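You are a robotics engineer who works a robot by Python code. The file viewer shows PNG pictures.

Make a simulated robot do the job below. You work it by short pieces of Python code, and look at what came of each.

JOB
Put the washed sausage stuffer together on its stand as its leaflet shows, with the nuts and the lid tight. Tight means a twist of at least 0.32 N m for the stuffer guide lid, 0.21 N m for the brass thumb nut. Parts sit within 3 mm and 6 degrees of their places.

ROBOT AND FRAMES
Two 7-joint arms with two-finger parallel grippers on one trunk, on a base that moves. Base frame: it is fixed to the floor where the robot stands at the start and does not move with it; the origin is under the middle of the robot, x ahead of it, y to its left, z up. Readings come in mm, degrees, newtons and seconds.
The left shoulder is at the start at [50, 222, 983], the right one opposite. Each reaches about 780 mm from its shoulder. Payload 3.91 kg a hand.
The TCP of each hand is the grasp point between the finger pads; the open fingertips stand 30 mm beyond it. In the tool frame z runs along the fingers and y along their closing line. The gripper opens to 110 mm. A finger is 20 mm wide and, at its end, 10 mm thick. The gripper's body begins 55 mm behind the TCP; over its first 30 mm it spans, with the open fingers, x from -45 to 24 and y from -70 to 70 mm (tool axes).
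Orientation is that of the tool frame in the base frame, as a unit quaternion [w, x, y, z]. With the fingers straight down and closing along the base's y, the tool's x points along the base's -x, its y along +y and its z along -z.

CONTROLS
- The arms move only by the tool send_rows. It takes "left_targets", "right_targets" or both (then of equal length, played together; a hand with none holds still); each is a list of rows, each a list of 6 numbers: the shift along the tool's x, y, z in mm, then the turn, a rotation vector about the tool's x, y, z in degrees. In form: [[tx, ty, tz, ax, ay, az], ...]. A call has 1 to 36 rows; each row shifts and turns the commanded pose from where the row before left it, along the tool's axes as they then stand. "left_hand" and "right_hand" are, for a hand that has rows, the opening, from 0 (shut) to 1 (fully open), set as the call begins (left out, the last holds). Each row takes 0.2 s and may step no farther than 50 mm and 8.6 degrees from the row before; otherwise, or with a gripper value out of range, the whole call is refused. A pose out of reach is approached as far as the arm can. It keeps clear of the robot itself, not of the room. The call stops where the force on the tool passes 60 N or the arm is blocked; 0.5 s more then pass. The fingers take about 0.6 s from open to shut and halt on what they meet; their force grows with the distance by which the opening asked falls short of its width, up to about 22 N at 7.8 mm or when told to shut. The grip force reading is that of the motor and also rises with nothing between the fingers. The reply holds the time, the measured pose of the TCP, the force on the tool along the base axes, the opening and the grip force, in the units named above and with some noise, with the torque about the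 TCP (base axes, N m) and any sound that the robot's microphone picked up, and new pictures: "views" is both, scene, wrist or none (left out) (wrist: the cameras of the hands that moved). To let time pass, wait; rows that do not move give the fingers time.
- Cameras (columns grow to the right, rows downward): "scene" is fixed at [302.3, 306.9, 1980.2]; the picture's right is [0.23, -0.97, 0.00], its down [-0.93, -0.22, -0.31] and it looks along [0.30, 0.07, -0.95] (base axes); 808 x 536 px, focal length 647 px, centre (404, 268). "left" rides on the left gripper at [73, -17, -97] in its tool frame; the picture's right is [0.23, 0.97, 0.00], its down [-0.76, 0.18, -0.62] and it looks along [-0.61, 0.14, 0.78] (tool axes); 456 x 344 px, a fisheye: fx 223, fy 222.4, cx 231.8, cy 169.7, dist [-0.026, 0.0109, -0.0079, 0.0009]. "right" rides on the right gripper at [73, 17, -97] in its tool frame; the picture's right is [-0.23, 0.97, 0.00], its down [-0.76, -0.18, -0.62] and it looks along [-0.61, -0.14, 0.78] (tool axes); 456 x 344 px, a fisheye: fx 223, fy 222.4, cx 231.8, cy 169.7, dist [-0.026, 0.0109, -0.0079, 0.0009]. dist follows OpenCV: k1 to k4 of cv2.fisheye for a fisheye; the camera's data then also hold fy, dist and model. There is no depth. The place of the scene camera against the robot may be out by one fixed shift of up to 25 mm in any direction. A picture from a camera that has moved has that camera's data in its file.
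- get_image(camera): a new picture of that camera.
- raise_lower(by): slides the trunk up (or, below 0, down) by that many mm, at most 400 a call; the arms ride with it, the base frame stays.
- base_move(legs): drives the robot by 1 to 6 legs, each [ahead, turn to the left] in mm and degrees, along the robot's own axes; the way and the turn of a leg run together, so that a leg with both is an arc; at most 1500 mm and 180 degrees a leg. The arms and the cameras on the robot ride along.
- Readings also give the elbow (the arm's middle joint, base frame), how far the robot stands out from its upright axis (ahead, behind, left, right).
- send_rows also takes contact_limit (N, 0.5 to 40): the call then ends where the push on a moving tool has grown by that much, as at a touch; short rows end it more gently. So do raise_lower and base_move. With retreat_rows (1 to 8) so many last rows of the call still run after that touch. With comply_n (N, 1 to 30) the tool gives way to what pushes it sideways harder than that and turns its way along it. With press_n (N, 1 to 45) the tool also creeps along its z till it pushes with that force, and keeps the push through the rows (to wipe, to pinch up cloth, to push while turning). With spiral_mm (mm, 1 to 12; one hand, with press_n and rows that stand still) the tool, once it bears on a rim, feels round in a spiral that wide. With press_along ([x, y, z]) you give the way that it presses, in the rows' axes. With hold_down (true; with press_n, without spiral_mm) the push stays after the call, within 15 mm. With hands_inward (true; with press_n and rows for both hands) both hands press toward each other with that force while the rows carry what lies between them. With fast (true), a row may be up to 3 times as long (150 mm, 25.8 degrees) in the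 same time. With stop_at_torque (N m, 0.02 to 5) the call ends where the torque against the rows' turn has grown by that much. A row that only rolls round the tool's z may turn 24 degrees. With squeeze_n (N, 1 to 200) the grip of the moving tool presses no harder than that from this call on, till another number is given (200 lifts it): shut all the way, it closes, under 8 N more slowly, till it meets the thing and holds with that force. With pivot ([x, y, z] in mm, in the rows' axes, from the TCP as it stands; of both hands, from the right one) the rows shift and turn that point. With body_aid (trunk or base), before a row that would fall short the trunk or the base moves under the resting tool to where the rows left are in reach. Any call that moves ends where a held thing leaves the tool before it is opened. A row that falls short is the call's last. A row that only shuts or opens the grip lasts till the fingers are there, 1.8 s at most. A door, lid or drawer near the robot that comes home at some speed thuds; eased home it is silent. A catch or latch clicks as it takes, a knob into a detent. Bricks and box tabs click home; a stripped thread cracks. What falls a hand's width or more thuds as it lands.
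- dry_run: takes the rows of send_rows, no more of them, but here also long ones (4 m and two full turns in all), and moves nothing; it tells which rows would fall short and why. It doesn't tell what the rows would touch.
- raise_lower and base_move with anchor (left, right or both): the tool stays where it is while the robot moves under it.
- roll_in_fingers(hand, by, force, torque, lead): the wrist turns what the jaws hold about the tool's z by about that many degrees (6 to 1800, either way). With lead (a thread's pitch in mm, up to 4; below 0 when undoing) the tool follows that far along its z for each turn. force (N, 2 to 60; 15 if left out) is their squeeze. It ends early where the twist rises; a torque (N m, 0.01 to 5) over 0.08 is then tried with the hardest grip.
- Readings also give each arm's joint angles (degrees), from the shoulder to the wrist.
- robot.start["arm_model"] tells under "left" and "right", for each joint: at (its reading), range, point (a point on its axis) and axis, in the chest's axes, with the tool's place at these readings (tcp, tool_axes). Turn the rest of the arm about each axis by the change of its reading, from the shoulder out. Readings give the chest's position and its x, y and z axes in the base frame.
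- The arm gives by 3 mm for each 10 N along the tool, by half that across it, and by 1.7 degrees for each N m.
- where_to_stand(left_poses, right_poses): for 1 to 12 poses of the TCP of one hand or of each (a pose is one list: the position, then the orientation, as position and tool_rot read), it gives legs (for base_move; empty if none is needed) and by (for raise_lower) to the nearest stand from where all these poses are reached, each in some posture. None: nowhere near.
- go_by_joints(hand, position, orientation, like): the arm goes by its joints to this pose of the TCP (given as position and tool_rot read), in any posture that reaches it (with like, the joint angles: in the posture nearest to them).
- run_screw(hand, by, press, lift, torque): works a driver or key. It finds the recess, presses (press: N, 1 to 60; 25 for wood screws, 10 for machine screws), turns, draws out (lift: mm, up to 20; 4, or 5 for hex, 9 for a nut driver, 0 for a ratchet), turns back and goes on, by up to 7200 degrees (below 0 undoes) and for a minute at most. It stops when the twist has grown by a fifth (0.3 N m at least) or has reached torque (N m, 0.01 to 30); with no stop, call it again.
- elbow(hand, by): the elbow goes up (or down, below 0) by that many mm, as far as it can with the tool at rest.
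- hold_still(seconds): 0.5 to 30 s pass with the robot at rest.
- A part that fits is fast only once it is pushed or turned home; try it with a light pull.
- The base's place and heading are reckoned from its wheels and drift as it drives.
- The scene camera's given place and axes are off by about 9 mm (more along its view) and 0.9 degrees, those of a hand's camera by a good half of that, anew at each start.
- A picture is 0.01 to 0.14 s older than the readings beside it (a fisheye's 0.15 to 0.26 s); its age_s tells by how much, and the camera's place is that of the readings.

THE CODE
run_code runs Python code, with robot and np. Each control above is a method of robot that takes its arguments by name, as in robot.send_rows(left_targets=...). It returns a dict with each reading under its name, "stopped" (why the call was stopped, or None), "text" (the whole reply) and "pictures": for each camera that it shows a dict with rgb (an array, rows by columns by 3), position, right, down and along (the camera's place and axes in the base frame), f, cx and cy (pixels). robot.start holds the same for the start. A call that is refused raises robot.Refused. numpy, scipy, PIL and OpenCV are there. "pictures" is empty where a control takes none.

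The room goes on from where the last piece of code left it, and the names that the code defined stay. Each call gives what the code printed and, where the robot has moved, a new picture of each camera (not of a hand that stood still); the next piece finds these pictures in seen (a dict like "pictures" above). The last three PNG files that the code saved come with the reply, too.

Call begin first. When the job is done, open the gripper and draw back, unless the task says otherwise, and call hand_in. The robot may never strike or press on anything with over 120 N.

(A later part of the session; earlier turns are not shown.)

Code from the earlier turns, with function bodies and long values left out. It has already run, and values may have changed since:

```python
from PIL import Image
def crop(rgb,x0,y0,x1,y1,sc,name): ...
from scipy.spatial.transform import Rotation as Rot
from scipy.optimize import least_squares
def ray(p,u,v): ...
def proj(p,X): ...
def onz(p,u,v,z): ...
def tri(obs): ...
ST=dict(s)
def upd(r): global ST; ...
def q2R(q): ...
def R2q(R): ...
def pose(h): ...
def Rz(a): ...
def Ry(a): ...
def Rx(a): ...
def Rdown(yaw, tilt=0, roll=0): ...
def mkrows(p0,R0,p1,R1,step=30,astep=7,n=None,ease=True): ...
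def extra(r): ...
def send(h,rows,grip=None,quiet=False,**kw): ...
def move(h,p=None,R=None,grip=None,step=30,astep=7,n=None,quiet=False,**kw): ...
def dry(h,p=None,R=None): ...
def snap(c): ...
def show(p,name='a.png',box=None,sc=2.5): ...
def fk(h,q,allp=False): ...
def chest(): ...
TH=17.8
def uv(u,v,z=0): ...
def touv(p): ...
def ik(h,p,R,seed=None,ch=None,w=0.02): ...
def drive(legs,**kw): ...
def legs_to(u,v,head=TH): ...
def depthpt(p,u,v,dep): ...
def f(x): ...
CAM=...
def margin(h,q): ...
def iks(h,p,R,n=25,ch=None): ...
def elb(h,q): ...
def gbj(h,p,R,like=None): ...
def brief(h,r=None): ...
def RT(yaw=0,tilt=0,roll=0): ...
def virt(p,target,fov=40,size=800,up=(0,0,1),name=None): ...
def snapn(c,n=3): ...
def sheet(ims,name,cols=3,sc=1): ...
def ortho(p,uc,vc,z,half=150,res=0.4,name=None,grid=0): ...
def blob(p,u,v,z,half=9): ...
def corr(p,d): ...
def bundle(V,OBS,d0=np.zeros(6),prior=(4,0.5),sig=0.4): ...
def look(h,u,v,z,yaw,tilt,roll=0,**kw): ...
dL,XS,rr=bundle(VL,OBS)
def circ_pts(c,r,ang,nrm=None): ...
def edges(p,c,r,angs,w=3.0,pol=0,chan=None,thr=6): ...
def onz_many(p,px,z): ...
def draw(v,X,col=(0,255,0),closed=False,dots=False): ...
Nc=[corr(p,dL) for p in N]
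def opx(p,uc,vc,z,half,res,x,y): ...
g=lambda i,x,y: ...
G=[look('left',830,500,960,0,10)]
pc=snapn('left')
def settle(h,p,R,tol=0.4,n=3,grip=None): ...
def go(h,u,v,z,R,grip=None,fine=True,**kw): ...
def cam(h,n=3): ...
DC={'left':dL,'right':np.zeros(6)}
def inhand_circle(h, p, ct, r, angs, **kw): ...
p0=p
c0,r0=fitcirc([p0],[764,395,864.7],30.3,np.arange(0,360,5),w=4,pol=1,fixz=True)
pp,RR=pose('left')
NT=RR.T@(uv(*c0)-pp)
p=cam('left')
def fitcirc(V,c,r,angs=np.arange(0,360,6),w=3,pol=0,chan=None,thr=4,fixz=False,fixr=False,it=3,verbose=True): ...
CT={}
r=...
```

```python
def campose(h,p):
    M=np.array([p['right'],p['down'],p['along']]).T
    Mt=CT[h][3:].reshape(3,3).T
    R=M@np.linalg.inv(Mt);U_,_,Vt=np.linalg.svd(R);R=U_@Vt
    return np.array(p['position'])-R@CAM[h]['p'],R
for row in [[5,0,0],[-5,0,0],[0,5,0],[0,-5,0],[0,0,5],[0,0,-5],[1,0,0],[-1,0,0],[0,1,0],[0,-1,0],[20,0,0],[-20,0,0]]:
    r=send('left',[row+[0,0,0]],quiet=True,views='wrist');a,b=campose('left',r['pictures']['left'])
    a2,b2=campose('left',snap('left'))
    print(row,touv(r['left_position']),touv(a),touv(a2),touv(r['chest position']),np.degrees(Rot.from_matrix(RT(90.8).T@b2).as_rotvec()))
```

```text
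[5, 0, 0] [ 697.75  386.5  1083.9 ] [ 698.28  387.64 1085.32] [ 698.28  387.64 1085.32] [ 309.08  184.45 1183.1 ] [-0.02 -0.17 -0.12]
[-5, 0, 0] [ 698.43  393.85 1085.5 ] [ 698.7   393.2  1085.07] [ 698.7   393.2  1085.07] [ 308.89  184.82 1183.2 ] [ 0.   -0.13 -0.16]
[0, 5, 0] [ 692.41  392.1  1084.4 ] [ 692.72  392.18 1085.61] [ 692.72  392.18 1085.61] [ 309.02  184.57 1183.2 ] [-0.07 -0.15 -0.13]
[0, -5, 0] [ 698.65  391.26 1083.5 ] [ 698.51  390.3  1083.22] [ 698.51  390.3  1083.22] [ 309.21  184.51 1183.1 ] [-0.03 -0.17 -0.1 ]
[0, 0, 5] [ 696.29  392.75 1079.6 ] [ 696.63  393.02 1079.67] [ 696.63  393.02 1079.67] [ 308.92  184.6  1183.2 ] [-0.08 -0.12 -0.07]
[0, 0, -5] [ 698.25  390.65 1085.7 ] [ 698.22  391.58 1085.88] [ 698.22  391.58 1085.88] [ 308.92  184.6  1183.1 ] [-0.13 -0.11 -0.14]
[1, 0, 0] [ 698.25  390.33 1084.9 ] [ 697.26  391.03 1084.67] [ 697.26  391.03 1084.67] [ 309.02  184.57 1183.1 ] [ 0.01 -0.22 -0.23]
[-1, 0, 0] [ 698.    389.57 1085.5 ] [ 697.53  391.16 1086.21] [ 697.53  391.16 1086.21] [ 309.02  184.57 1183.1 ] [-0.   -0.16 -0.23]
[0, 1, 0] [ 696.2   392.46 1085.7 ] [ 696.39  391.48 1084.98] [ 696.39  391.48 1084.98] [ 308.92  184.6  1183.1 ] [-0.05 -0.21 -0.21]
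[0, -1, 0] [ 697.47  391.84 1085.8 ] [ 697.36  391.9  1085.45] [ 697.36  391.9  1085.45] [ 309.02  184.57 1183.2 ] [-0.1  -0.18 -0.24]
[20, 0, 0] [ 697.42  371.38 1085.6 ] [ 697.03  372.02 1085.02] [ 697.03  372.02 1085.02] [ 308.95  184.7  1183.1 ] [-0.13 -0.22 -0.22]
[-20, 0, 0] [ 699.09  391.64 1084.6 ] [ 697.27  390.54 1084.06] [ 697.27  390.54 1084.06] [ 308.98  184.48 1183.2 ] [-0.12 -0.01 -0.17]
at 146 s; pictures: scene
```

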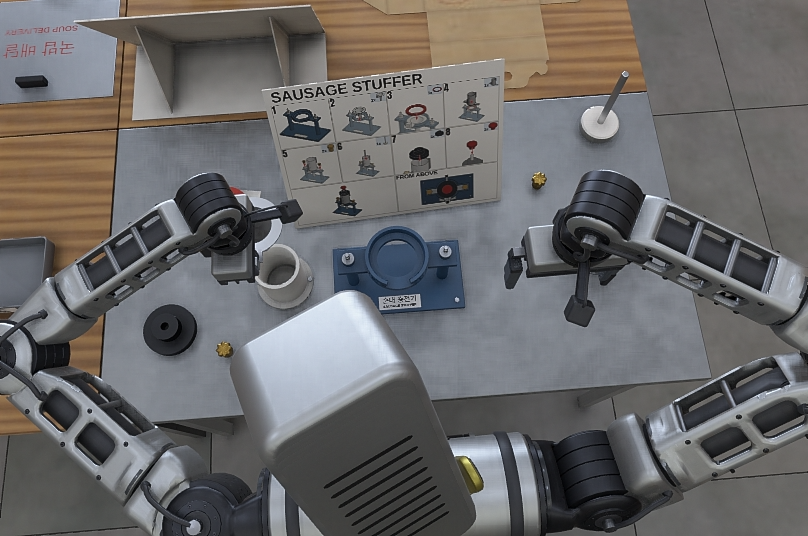

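```python
CMD={};KN={}
def meas(h): return np.array(ST[h+'_position'],float),q2R(ST[h+'_tool_rot'])
def reset(h): CMD[h]=meas(h);KN[h]=1
def pose(h): return CMD[h][0].copy(),CMD[h][1].copy()
def blend(h,a,b,k):
    p,R=CMD[h];CMD[h]=(p+k*(a-p),R@Rot.from_rotvec(k*Rot.from_matrix(R.T@b).as_rotvec()).as_matrix())
def send(h,rows,grip=None,quiet=False,**kw):
    out=None
    rows=[[float(x) for x in r] for r in rows]
    for i in range(0,len(rows),36):
        a={h+'_targets':rows[i:i+36]}
        if grip is not None: a[h+'_hand']=float(grip)
        out=upd(robot.send_rows(**a,**kw))
        p,R=CMD[h];dist=0
        for r in rows[i:i+36]:
            p=p+R@np.array(r[:3]);R=R@Rot.from_rotvec(np.radians(r[3:])).as_matrix();dist+=np.linalg.norm(r[:3])+2*np.linalg.norm(r[3:])
        CMD[h]=(p,R);a,b=meas(h)
        if out['stopped'] or 'reach' in out['text'] or any(k in kw for k in('press_n','comply_n','pivot')) or np.linalg.norm(a-p)>4: reset(h)
        elif dist>0:
            KN[h]=min(KN[h]+1,3 if dist>80 else 6);blend(h,a,b,1/KN[h])
        for l in out['text'].split('\n'):
            if not any(l.startswith(a) for a in('time_s','left_','right_','trunk travel','robot x','stands out','chest ')) and 'joints allow' not in l and not l.startswith('stopped'): print('  |',l)
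        if out['stopped']: break
    if not quiet or out['stopped']: brief(h,out)
    return out
def brief(h,r=None):
    r=r or {}
    p,R=pose(h);R=Rz(-TH)@R
    yaw=np.degrees(np.arctan2(-R[0,1],R[1,1]))
    print(h,'est',touv(p),'meas',touv(meas(h)[0]),'zax',R[:,2].round(3).tolist(),'yaw %.1f'%yaw,'F',touv(ST[h+'_ft_force']).round(1),'M',touv(ST[h+'_moment']),'w',ST[h+'_grip_width'],'gf',ST[h+'_gripper_force'],('STOP: '+r['stopped'][:110]) if r.get('stopped') else '')
def go(h,u,v,z,R=None,grip=None,fine=True,**kw):
    R=pose(h)[1] if R is None else R
    r=move(h,uv(u,v,z),R,grip=grip,quiet=True,**kw)
    if r['stopped'] or 'reach' in r['text']: raise RuntimeError('stopped or short')
    if fine: brief(h)
    return r
def setcam(h,p,pp,RR):
    q=dict(p);Mt=CT[h][3:].reshape(3,3)
    q['position']=pp+RR@CAM[h]['p'];q['right'],q['down'],q['along']=[RR@m for m in Mt];return corr(q,DC[h])
def cam(h,n=3,fuse=True):
    robot.hold_still(seconds=0.5)
    p=snapn(h,n)
    if fuse:
        a,b=campose(h,p)
        if np.linalg.norm(a-CMD[h][0])<4: blend(h,a,b,1/(KN[h]+1.5))
    q=setcam(h,p,*pose(h));q['tcp']=pose(h);q['raw']=p;q['hand']=h;return q
def hold(h,t=1.0):
    r=upd(robot.hold_still(seconds=t));brief(h);return touv(r[h+'_ft_force'])
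def gbj(h,p,R,like=None):
    kw={} if like is None else dict(like=[float(x) for x in like])
    r=upd(robot.go_by_joints(hand=h,position=[float(x) for x in p],orientation=R2q(R),**kw));extra(r);reset(h);brief(h,r);print(ST[h+'_joint angles']);return r
reset('left');reset('right')
p=cam('left');NT=np.array([-1.8,-66.1,31.1])
print(inhand_circle('left',p,NT,30.5,np.arange(0,360,5),w=4,pol=1,fixz=True))
NT,_=inhand_circle('left',p,NT,30.5,np.arange(0,360,5),w=4,pol=1,fixr=True);print(NT)
SC=np.array([755.0,174.7]);SY=0.6
Rn=RT(90.0+SY)
tgt=uv(*SC,892)-Rn@NT;print('seat TCP',touv(tgt))
u,v,z=touv(tgt)
go('left',u,v,1085,Rn,step=20)
go('left',u,v,1030,Rn,step=15)
p=cam('left');show(p,'a.png',(60,0,330,240),3.5)
```

```text
circle [ 764.84  393.84 1053.33] r 30.45 n 72 mad 0.10
(array([ -1.56, -66.51,  31.1 ]), np.float64(30.45393875699596))
circle [ 764.91  393.95 1053.15] r 30.50 n 72 mad 0.10
[ -1.66 -66.58  31.29]
seat TCP [688.44 172.34 923.29]
left est [ 688.09  172.74 1085.5 ] meas [ 687.75  173.15 1086.  ] zax [0.002, 0.0, -1.0] yaw 90.6 F [-0.1 -0.1 -0.7] M [ 0.01  0.08 -0.02] w 13.3 gf 22.0 
left est [ 687.57  172.57 1029.87] meas [ 685.83  173.03 1029.6 ] zax [0.0, 0.001, -1.0] yaw 90.5 F [-0.3  0.2 -1. ] M [-0.    0.05  0.02] w 13.3 gf 22.7
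at 152 s; pictures: scene, left, a.png
```

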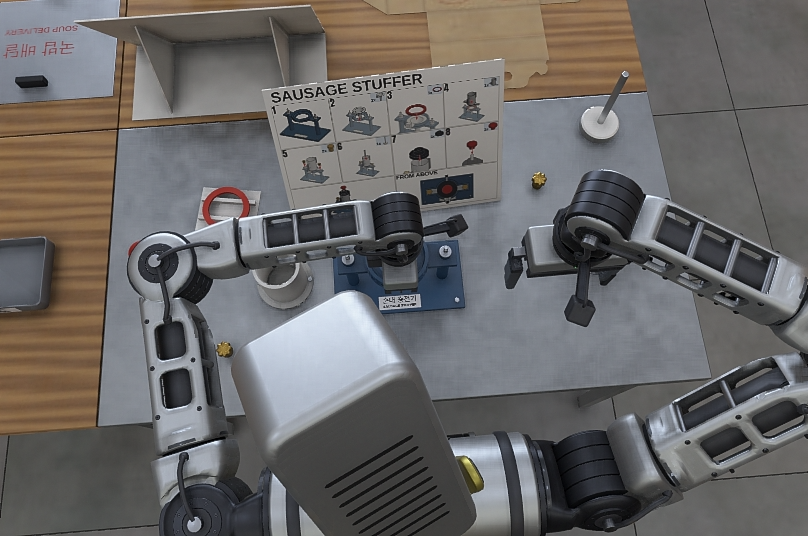

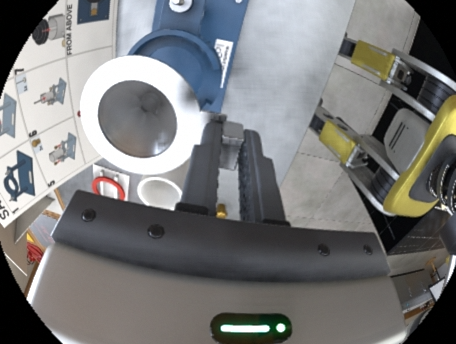

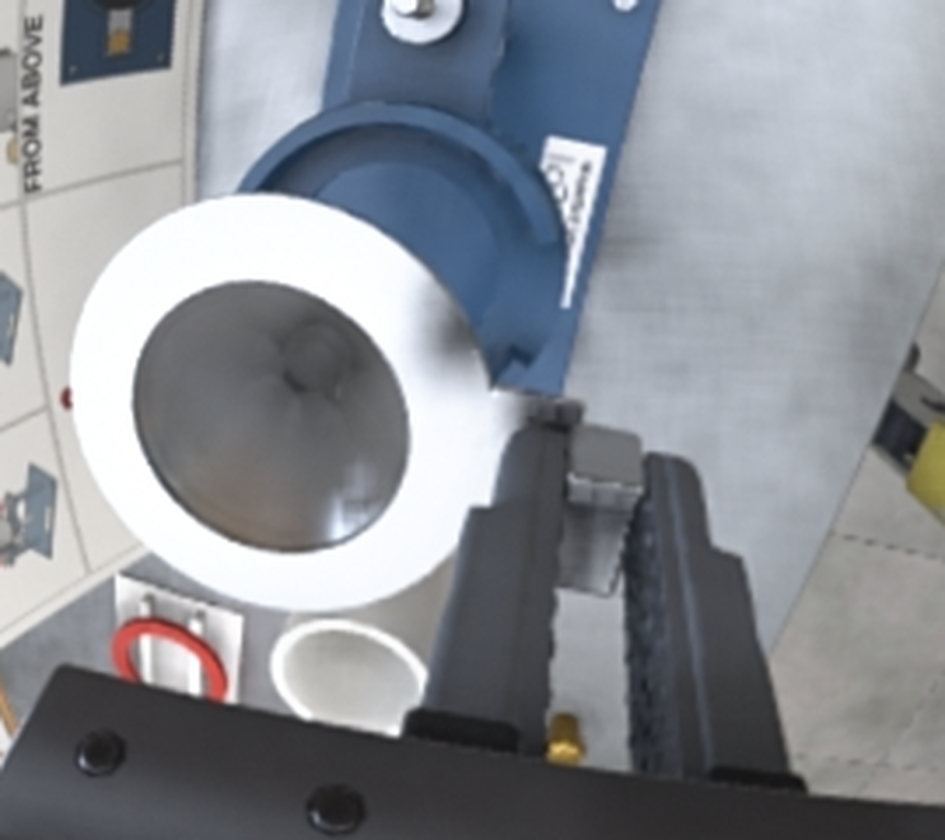

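```python
r=move('left',uv(u,v,940),Rn,step=5,contact_limit=4)
p=cam('left')
c1,_=fitcirc([p],[*SC,898.1],56,np.r_[-150:-20:4],w=2.5,fixz=True,fixr=True,thr=2)
c2,_=fitcirc([p],[756.07,88.8,899],10.8,np.arange(0,360,15),w=3,pol=-1,fixz=True,fixr=True)
print(inhand_circle('left',p,NT,30.5,np.arange(0,360,5),w=4,pol=1,fixr=True))
vv=virt(p,uv(740,165,900),70,(1100,900))
draw(vv,circ_pts([*SC,898.1],56,np.arange(0,360,5)),closed=True);draw(vv,circ_pts([*SC,898.1],50,np.arange(0,360,5)),closed=True)
draw(vv,circ_pts([756.07,88.8,899],10.8,np.arange(0,360,5)),closed=True)
Image.fromarray(vv['rgb']).save('a.png')
```

```text
left est [688.35 172.18 940.13] meas [688.18 171.85 940.4 ] zax [0.0, 0.001, -1.0] yaw 90.5 F [ 0.1 -0.1 -1.4] M [-0.01  0.09 -0.01] w 13.3 gf 21.8 
circle [754.8 174.3 898.1] r 56.00 n 33 mad 0.10
circle [756.47  88.34 899.  ] r 10.80 n 7 mad 0.09
circle [754.88 174.44 909.06] r 30.50 n 72 mad 0.05
(array([ -1.4 , -66.56,  31.05]), np.float64(30.5))
at 156 s; pictures: scene, left, a.png
```

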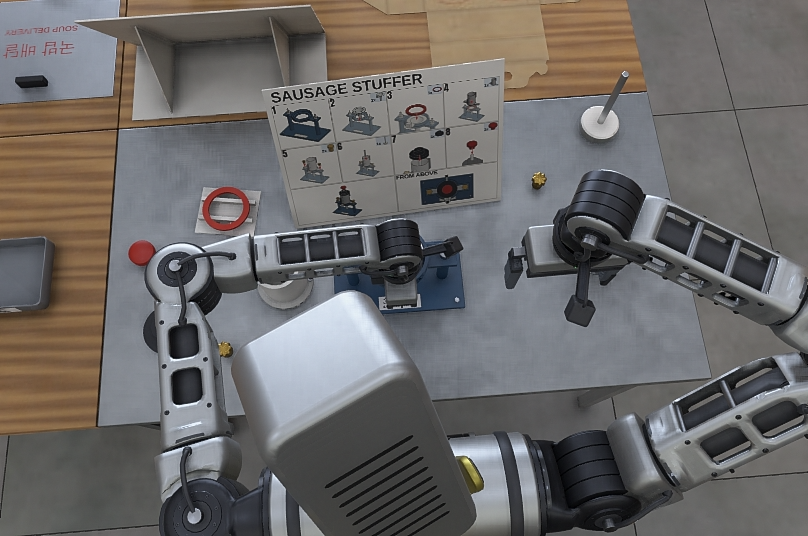

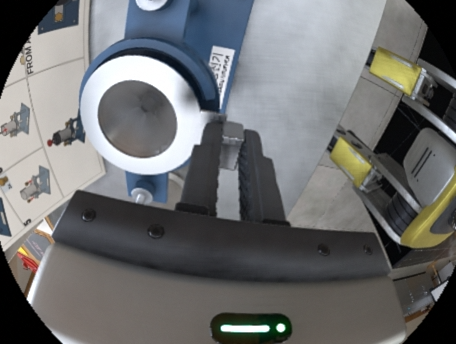

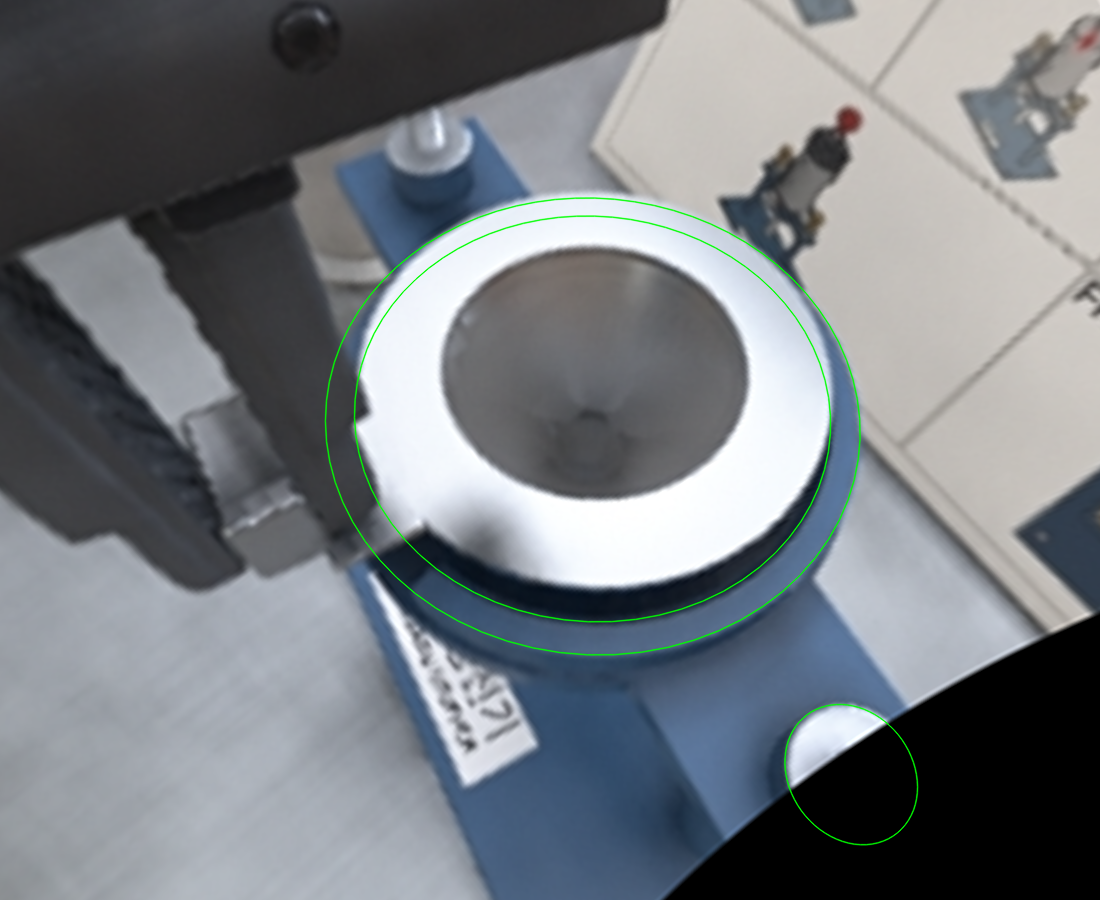

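```python
r=send('left',[[0,0,1.2,0,0,0]]*22,contact_limit=4)
hold('left')
p=cam('left')
print(inhand_circle('left',p,NT,30.5,np.arange(0,360,5),w=4,pol=1,fixr=True))
virt(p,uv(740,165,900),70,(1100,900),name='a.png');
```

```text
left est [688.59 171.51 920.1 ] meas [688.59 171.51 920.1 ] zax [0.002, 0.001, -1.0] yaw 90.3 F [-0.7  0.   0.2] M [-0.01  0.   -0.01] w 13.3 gf 21.8 STOP: stopped in row 20 (left hand): the force on the tool changed by as much as was asked; the commanded pose now l
left est [688.59 171.51 920.1 ] meas [688.59 171.51 920.1 ] zax [0.002, 0.001, -1.0] yaw 90.3 F [-0.   0.2  1.5] M [-0.03  0.01  0.03] w 13.3 gf 21.3 
circle [755.04 173.69 889.49] r 30.50 n 72 mad 0.06
(array([ -1.52, -66.67,  31.16]), np.float64(30.5))
at 163 s; pictures: scene, left, a.png
```

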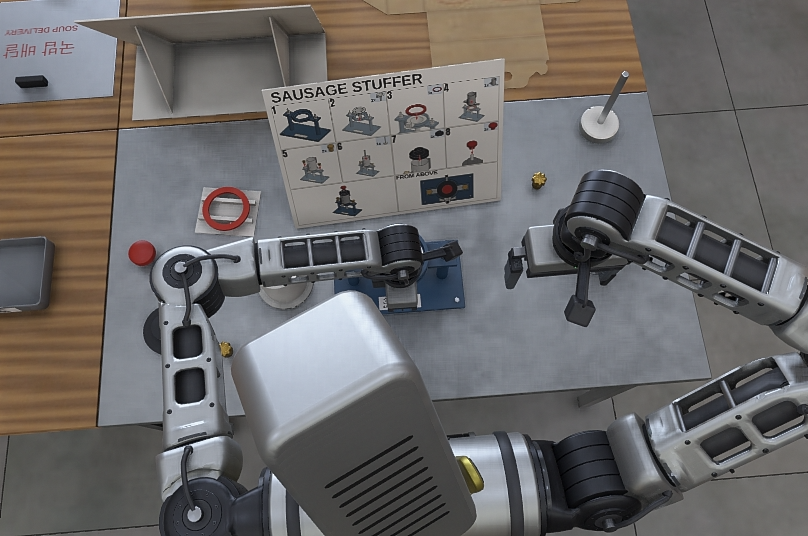

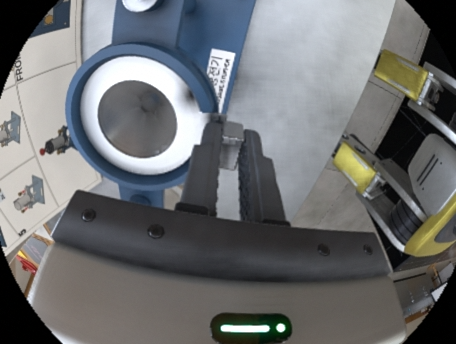

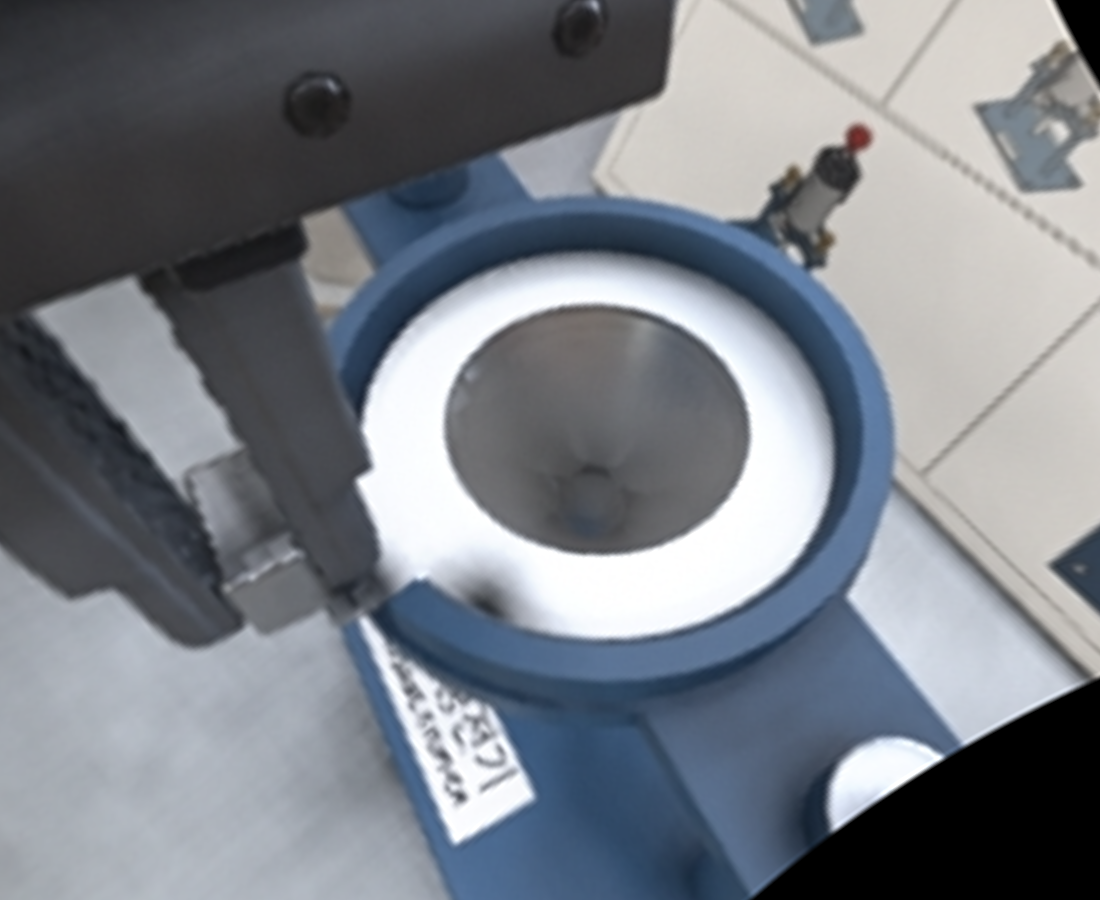

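```python
send('left',[[0]*6]*3,grip=0.22)
send('left',[[0,0,-4,0,0,0]]*3+[[0,0,-12,0,0,0]]*4)
go('left',755,175,985,RT(90),grip=0.8)
pa=cam('left')
go('left',765,190,985,RT(0))
pb=cam('left')
angs=np.r_[-140:141:5]
fitcirc([pa,pb],[*SC,898.1],56,angs,w=2,thr=2)
fitcirc([pa,pb],[*SC,890],30.5,np.arange(0,360,5),w=3,pol=1)
ortho(pb,745,175,890,(80,110),0.2,name='a.png',grid=10)
red=lambda im: im[...,0]-0.5*(im[...,1]+im[...,2])
Gc=[corr(p,dL) for p in G]+Nc
ge=fitcirc(Gc,[912,509,785],46,np.arange(0,360,5),w=6,pol=-1,chan=red,it=4)
gi=fitcirc(Gc,ge[0],34,np.arange(0,360,5),w=4,pol=1,chan=red,it=4)
print(touv(ST['left_elbow']))
dry('left',uv(875,509,812),RT(90))
```

```text
left est [688.31 171.66 920.49] meas [688.59 171.51 920.1 ] zax [0.002, 0.001, -1.0] yaw 90.4 F [-0.4 -0.9  0.8] M [-0.01  0.    0.03] w 24.7 gf 0.0 
left est [688.48 172.67 979.99] meas [688.79 173.76 979.5 ] zax [0.002, 0.001, -1.0] yaw 90.4 F [-0.6  0.3 -0.1] M [-0.04 -0.03 -0.01] w 24.7 gf 0.0 
left est [754.8  175.44 985.03] meas [754.41 176.32 985.1 ] zax [-0.0, -0.003, -1.0] yaw 90.0 F [ 0.1 -0.   0.2] M [-0.02 -0.02  0.  ] w 87.9 gf 0.1 
left est [765.53 189.81 985.1 ] meas [766.6  189.42 985.3 ] zax [-0.003, -0.001, -1.0] yaw 0.1 F [-0.3 -0.   0.5] M [0.02 0.03 0.  ] w 87.9 gf 0.0 
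circle [754.88 174.39 897.41] r 56.10 n 114 mad 0.19
circle [755.03 174.24 888.85] r 30.70 n 113 mad 0.20
circle [921.56 510.67 778.63] r 48.29 n 433 mad 0.74
circle [920.89 510.52 778.68] r 33.95 n 431 mad 0.67
[ 646.3   455.22 1177.  ]
every row is in reach
at 171 s; pictures: scene, left, a.png
```

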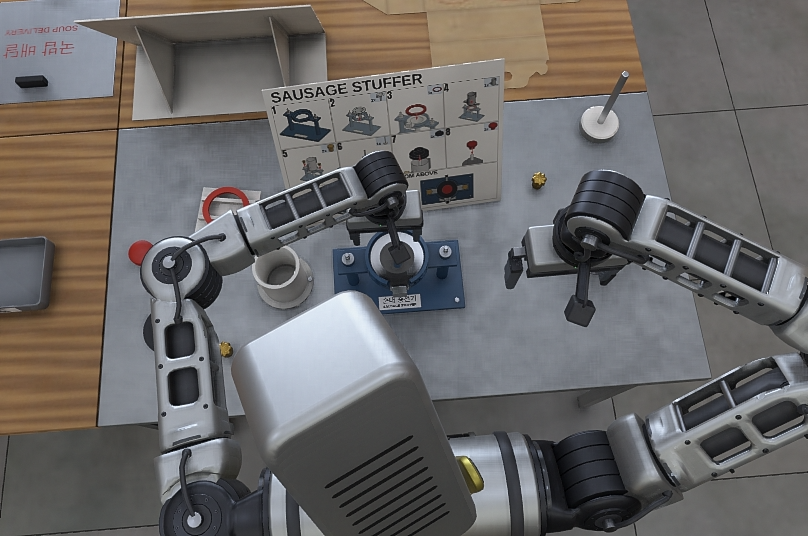

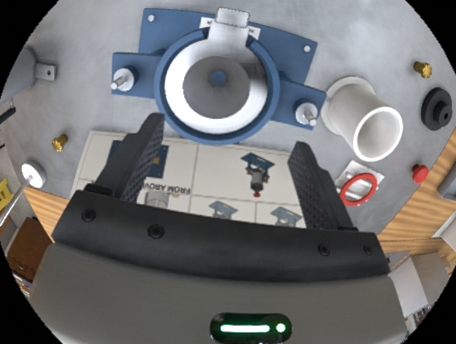

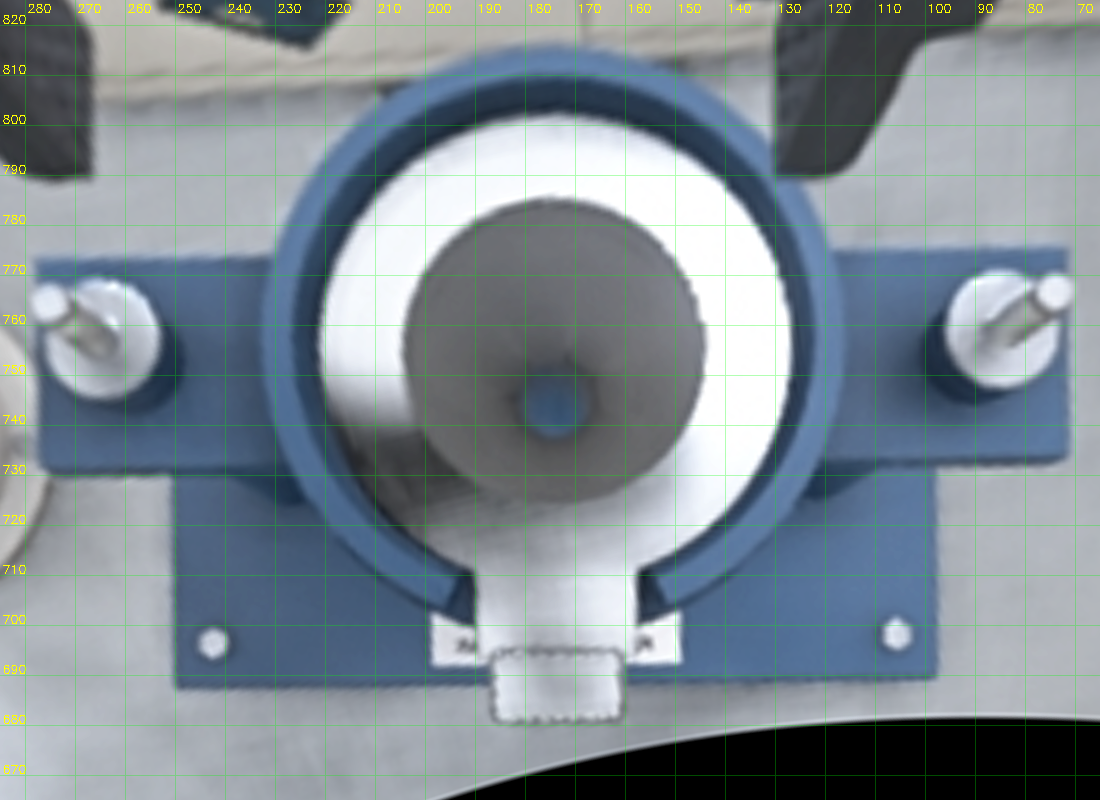

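```python
go('left',770,400,990,RT(45),fine=False)
go('left',860,520,940,RT(90),grip=0.5,fine=False)
go('left',880,515,860,RT(90))
g1=cam('left')
go('left',880,530,845,RT(90,20))
g2=cam('left')
go('left',890,530,850,RT(30,15))
g3=cam('left')
print(touv(ST['left_elbow']),ST['left_joint angles'],touv(ST['chest position']))
sheet([virt(p,uv(921,510,778),45,600)['rgb'] for p in (g1,g2,g3)],'a.png',3,0.85)
sheet([ortho(p,921,510,780,70,0.25,grid=10) for p in (g1,g2,g3)],'b.png',3,0.9)
```

```text
left est [880.   514.84 859.93] meas [880.01 514.51 859.8 ] zax [-0.0, 0.002, -1.0] yaw 90.0 F [-0.5  0.7  1.2] M [0.02 0.   0.02] w 54.7 gf 0.1 
left est [880.5 529.8 844.9] meas [882.   529.21 844.6 ] zax [0.001, 0.341, -0.94] yaw 90.0 F [ 0.1  0.2 -0.5] M [-0.04  0.05 -0.01] w 54.7 gf 0.1 
left est [890.12 530.14 850.4 ] meas [890.37 530.41 851.2 ] zax [0.224, 0.128, -0.966] yaw 30.0 F [-0.2  0.2 -0.7] M [ 0.03 -0.02  0.03] w 54.7 gf 0.0 
[ 585.22  581.64 1130.9 ] [77.9, 38.3, -99.3, 59.7, -102.9, 61.7, -124.1] [ 306.86  184.74 1183.4 ]
at 183 s; pictures: scene, left, a.png, b.png
```

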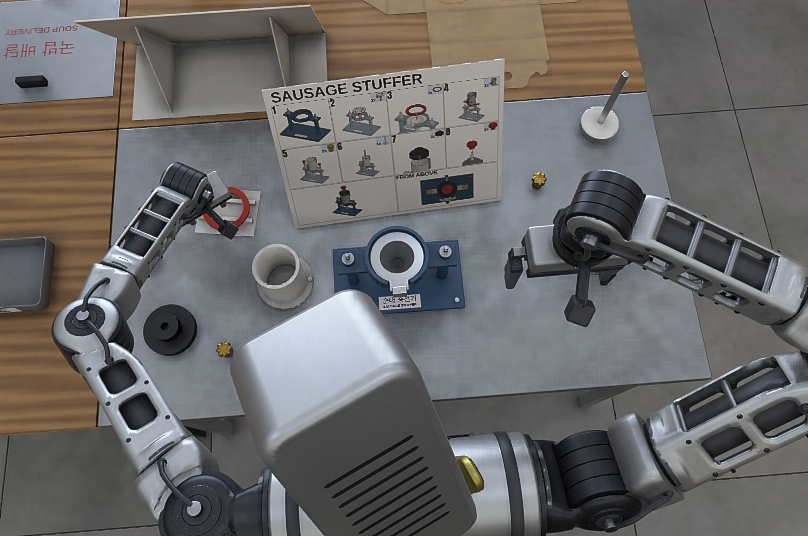

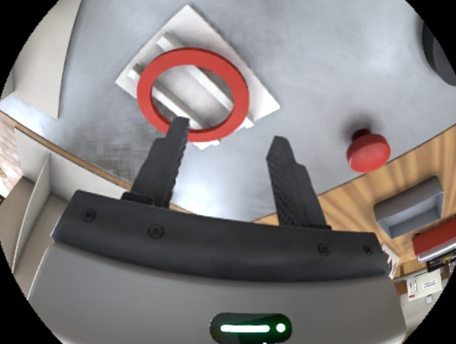

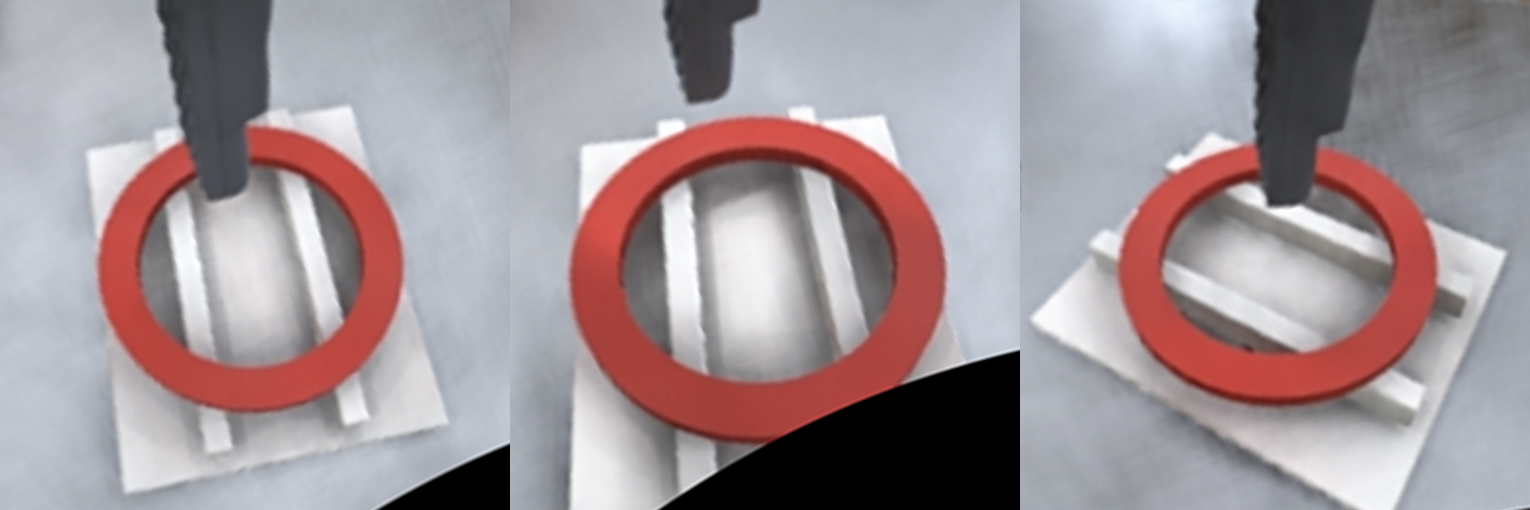

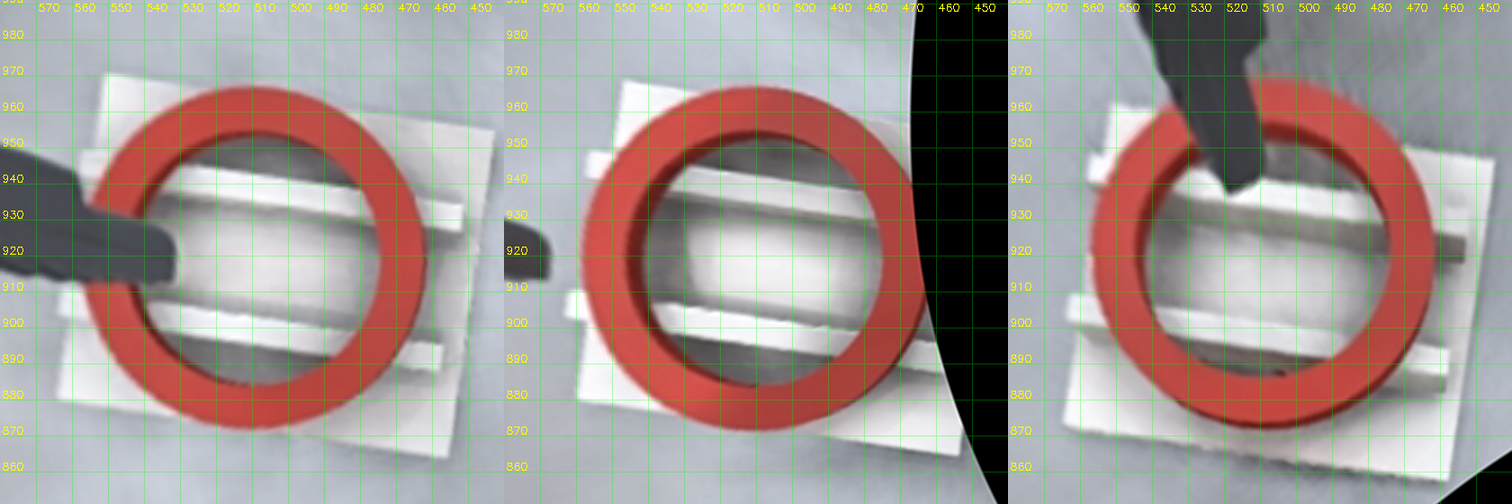

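```python
def rays_on(p,c,r,angs,**kw):
    px=edges(p,c,r,angs,**kw);out=[ray(p,*a) for a in px]
    return np.array([touv(o) for o,d in out]).reshape(-1,3),np.array([touv(d) for o,d in out]).reshape(-1,3)
def farnear(p,c):
    o=touv(p['position']);a=np.degrees(np.arctan2(c[1]-o[1],c[0]-o[0]));return a
x=np.array([920,511,782,47.3,35.5,4.5])
for it in range(3):
    sets=[]
    for p in (g1,g2,g3):
        a=farnear(p,x)
        sets.append((3,0,rays_on(p,x[:3],x[3],a+np.arange(-100,101,4),w=3,pol=-1,chan=red,thr=15)))
        sets.append((4,0,rays_on(p,x[:3],x[4],a+180+np.arange(-70,71,4),w=3,pol=1,chan=red,thr=15)))
        sets.append((4,0,rays_on(p,x[:3],x[4],a+np.arange(-50,51,4),w=1.8,pol=1,chan=lambda im:im[...,0],thr=10)))
        sets.append((4,1,rays_on(p,x[:3]-[0,0,x[5]],x[4],a+np.arange(-50,51,4),w=2.5,pol=-1,chan=lambda im:im[...,1],thr=10)))
    def f(x):
        o=[]
        for ri_,b,(O,D) in sets:
            X=O+D*((x[2]-b*x[5]-O[:,2])/D[:,2])[:,None];o.append(np.hypot(X[:,0]-x[0],X[:,1]-x[1])-x[ri_])
        return np.concatenate(o)
    rs=least_squares(f,x,loss='cauchy',f_scale=0.4);x=rs.x;print(x,np.median(np.abs(rs.fun)))
GK=x
# finger profile: overlay
p=pc;vv=virt(g2,pose('left')[0]*0+g2['tcp'][0]+g2['tcp'][1]@[0,-33,15],25,800)
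pp,RR=g2['tcp'];w=54.7/2
for xx in(10,):
    for yy in(w,w+10,w+12):
        draw(vv,[pp+RR@np.array([xx,-yy,zz]) for zz in(0,30)],(0,255,0))
    for zz in(0,10,16,20,30): draw(vv,[pp+RR@np.array([xx,-yy,zz]) for yy in(w,w+12)],(255,255,0))
Image.fromarray(vv['rgb']).save('a.png')
```

```text
[919.   508.64 783.94  46.35  34.89   5.24] 0.20648315047468913
[918.8  508.29 783.93  46.45  34.57   5.52] 0.13115286668780968
[918.79 508.3  783.89  46.49  34.55   5.46] 0.1458309033515306
at 183 s; pictures: a.png
```

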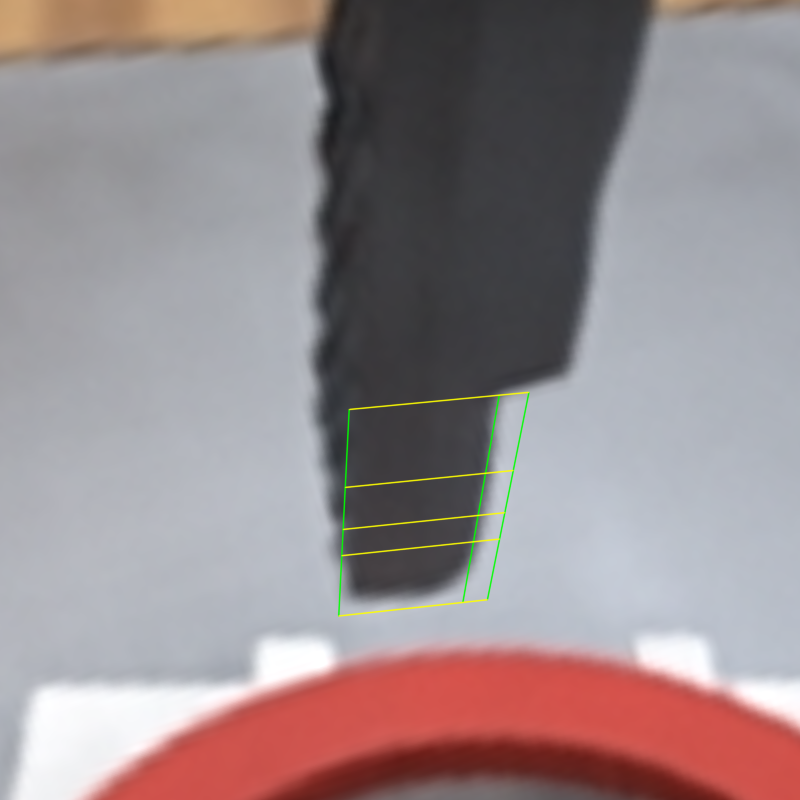

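```python
go('left',879,508.3,850,RT(90),grip=0.22)
go('left',879,508.3,822,RT(90),step=10)
p=cam('left');c,_=fitcirc([p],GK[:3],46.5,np.arange(-60,150,4),w=3,pol=-1,chan=red,fixz=True,fixr=True)
c2,_=fitcirc([p],GK[:3],34.5,np.arange(-150,-30,4),w=3,pol=1,chan=red,fixz=True,fixr=True)
go('left',c[0]-39.75,c[1],816,RT(90),step=10)
r=send('left',[[0,0,0.8,0,0,0]]*11,contact_limit=2.5)
hold('left')
p=cam('left');virt(p,uv(900,508,782),60,(1000,800),name='a.png');
```

```text
left est [878.61 508.65 849.87] meas [877.82 509.34 849.6 ] zax [0.0, -0.001, -1.0] yaw 90.1 F [ 0.4 -0.8  1.5] M [ 0.02 -0.01 -0.02] w 23.9 gf 0.2 
left est [879.16 508.26 822.  ] meas [879.64 508.12 822.  ] zax [0.0, -0.002, -1.0] yaw 90.0 F [-0.2  0.6  0.7] M [-0.01 -0.02  0.01] w 23.9 gf 0.1 
circle [919.17 508.51 783.89] r 46.50 n 45 mad 0.08
circle [919.12 508.49 783.89] r 34.50 n 30 mad 0.05
left est [879.37 508.59 816.06] meas [879.16 508.91 816.3 ] zax [-0.0, 0.0, -1.0] yaw 90.0 F [-0.1  0.3  0.7] M [-0.    0.02 -0.01] w 23.9 gf 0.1 
left est [879.25 508.6  807.15] meas [878.65 508.65 806.6 ] zax [-0.0, 0.001, -1.0] yaw 90.0 F [-0.6  1.6  0.8] M [ 0.02  0.   -0.01] w 23.9 gf 0.0 
left est [879.25 508.6  807.15] meas [878.71 508.84 806.7 ] zax [-0.0, 0.001, -1.0] yaw 90.0 F [ 0.4 -0.2 -0.5] M [ 0.02 -0.02 -0.01] w 23.9 gf 0.0
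at 192 s; pictures: scene, left, a.png
```

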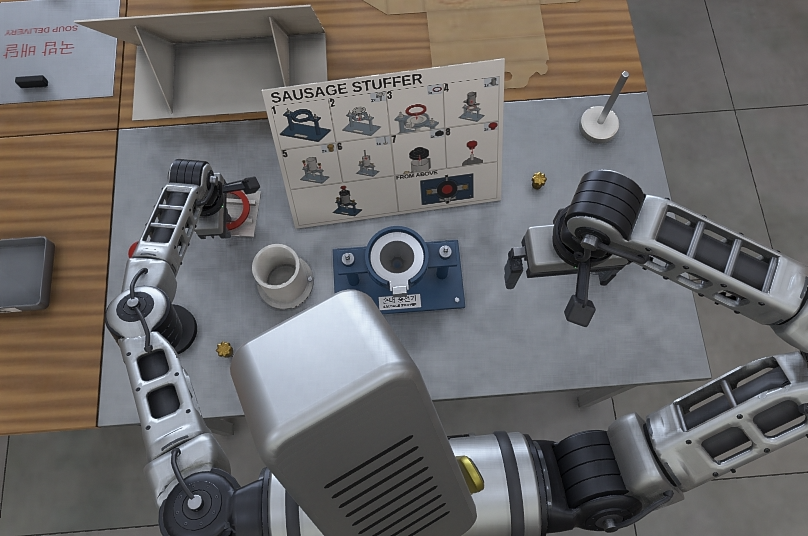

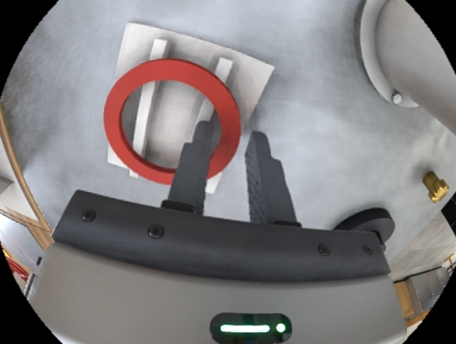

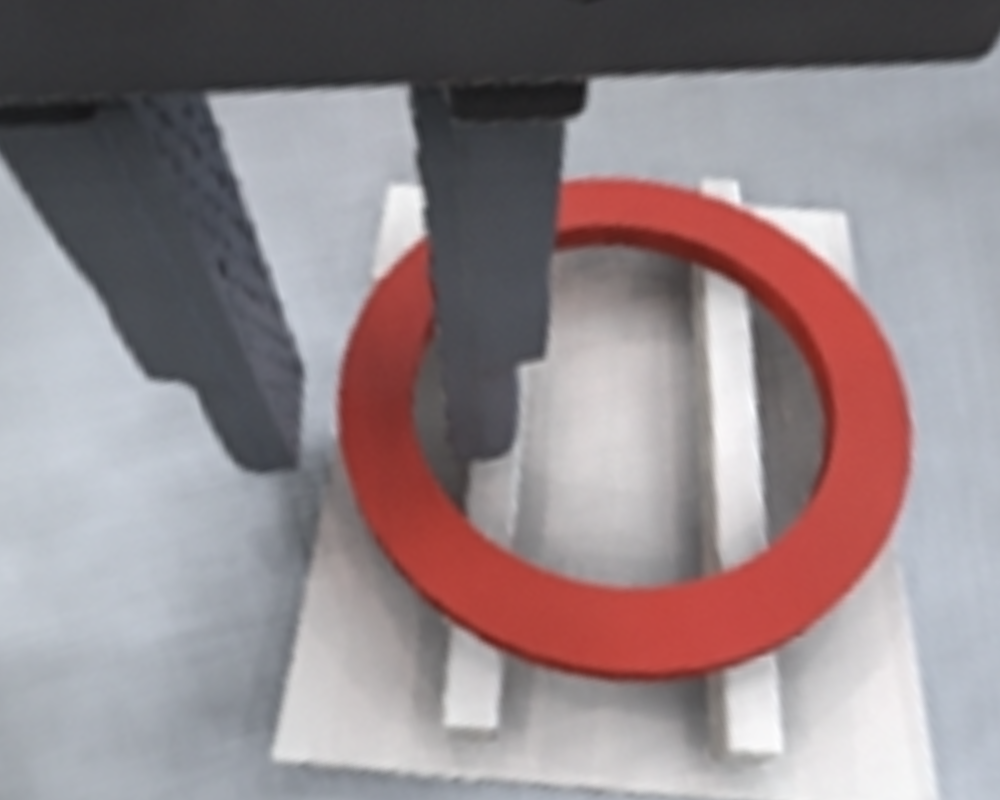

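```python
r=send('left',[[0,0,0.4,0,0,0]]*8,contact_limit=2.5)
hold('left')
p=cam('left');c,_=fitcirc([p],GK[:3],46.5,np.arange(-60,150,4),w=3,pol=-1,chan=red,fixr=True)
print('top below TCP',touv(pose('left')[0])[2]-c[2])
```

```text
left est [878.88 508.05 806.3 ] meas [878.88 508.05 806.3 ] zax [0.0, 0.003, -1.0] yaw 90.0 F [0.2 0.2 0.8] M [ 0.01  0.02 -0.03] w 23.7 gf 0.3 STOP: stopped in row 7 (left hand): the force on the tool changed by as much as was asked; the commanded pose now li
left est [878.88 508.05 806.3 ] meas [878.98 508.02 806.2 ] zax [0.0, 0.003, -1.0] yaw 90.0 F [-1.  -0.3 -0.1] M [-0.   -0.01  0.01] w 23.6 gf 0.0 
circle [919.55 509.15 783.35] r 46.50 n 45 mad 0.05
top below TCP 22.518574648948743
at 195 s; pictures: scene
```

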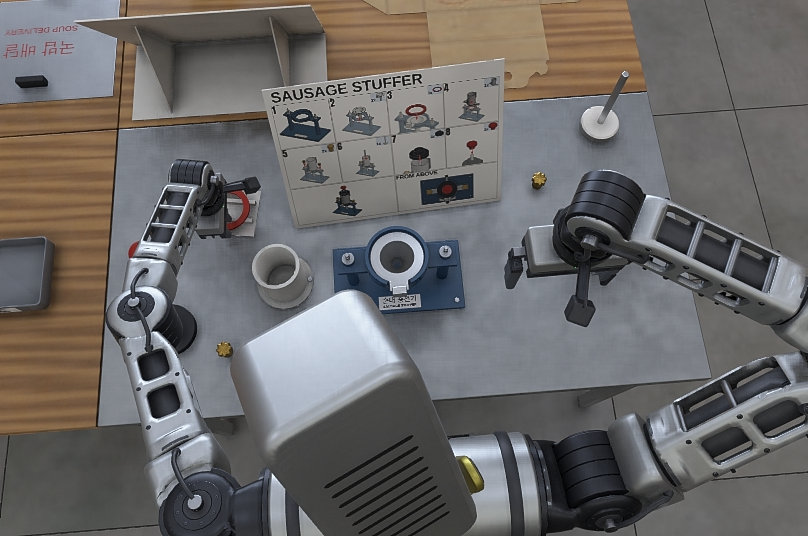

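```python
send('left',[[0,-0.6,-0.5,0,0,0]],quiet=True)
r=send('left',[[0]*6]*6,grip=0,squeeze_n=10)
r=send('left',[[0]*6]*2,grip=0,squeeze_n=18)
def fit3d(p,c,r_out,r_in,chan=red):
    # tilted ring fit: returns centre (uvz), slopes
    x=np.r_[c,0,0];
    for it in range(3):
        a=farnear(p,x)
        sets=[(r_out,rays_on(p,x[:3],r_out,a+np.arange(-100,101,4),w=3,pol=-1,chan=chan,thr=15)),(r_in,rays_on(p,x[:3],r_in,a+180+np.arange(-80,81,4),w=3,pol=1,chan=chan,thr=15))]
        def f(x):
            n=np.array([-x[3],-x[4],1]);o=[]
            for rr,(O,D) in sets:
                X=O+D*(((x[:3]-O)@n)/(D@n))[:,None];o.append(np.linalg.norm(X-x[:3],axis=1)-rr)
            return np.concatenate(o)
        rs=least_squares(f,x,loss='cauchy',f_scale=0.3);x=rs.x
    print('ring',x[:3],'tilt deg',np.degrees(x[3:]),'mad %.2f'%np.median(np.abs(rs.fun)));return x
p=cam('left');x=fit3d(p,c,46.5,34.5);pp,RR=pose('left');GT=RR.T@(uv(*x[:3])-pp);print(GT)
send('left',[[0,0,-3,0,0,0]]*3+[[0,0,-8,0,0,0]]*3)
p=cam('left');pp,RR=pose('left');x=fit3d(p,touv(pp+RR@GT),46.5,34.5);GT=RR.T@(uv(*x[:3])-pp);print(GT)
virt(p,pp+RR@(GT/2),60,(1000,800),name='a.png');
```

```text
left est [879.32 507.94 806.14] meas [880.55 508.35 806.7 ] zax [0.001, 0.003, -1.0] yaw 90.0 F [-0.1  0.3 -0.6] M [0.02 0.04 0.04] w 12.0 gf 8.6 
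left est [879.32 507.94 806.14] meas [880.55 508.35 806.7 ] zax [0.001, 0.003, -1.0] yaw 90.0 F [0.1 0.2 0.6] M [ 0.05 -0.02  0.02] w 11.6 gf 16.9 
ring [919.2  507.29 783.95] tilt deg [0.63 0.05] mad 0.06
[  0.7  -39.66  22.43]
left est [879.22 508.07 839.13] meas [878.65 508.65 838.7 ] zax [0.0, 0.003, -1.0] yaw 90.0 F [ 0.2  1.1 -0.4] M [ 0.02 -0.01 -0.01] w 11.5 gf 16.8 
ring [918.84 507.5  816.79] tilt deg [0.57 0.12] mad 0.08
[  0.83 -39.6   22.38]
at 201 s; pictures: scene, left, a.png
```

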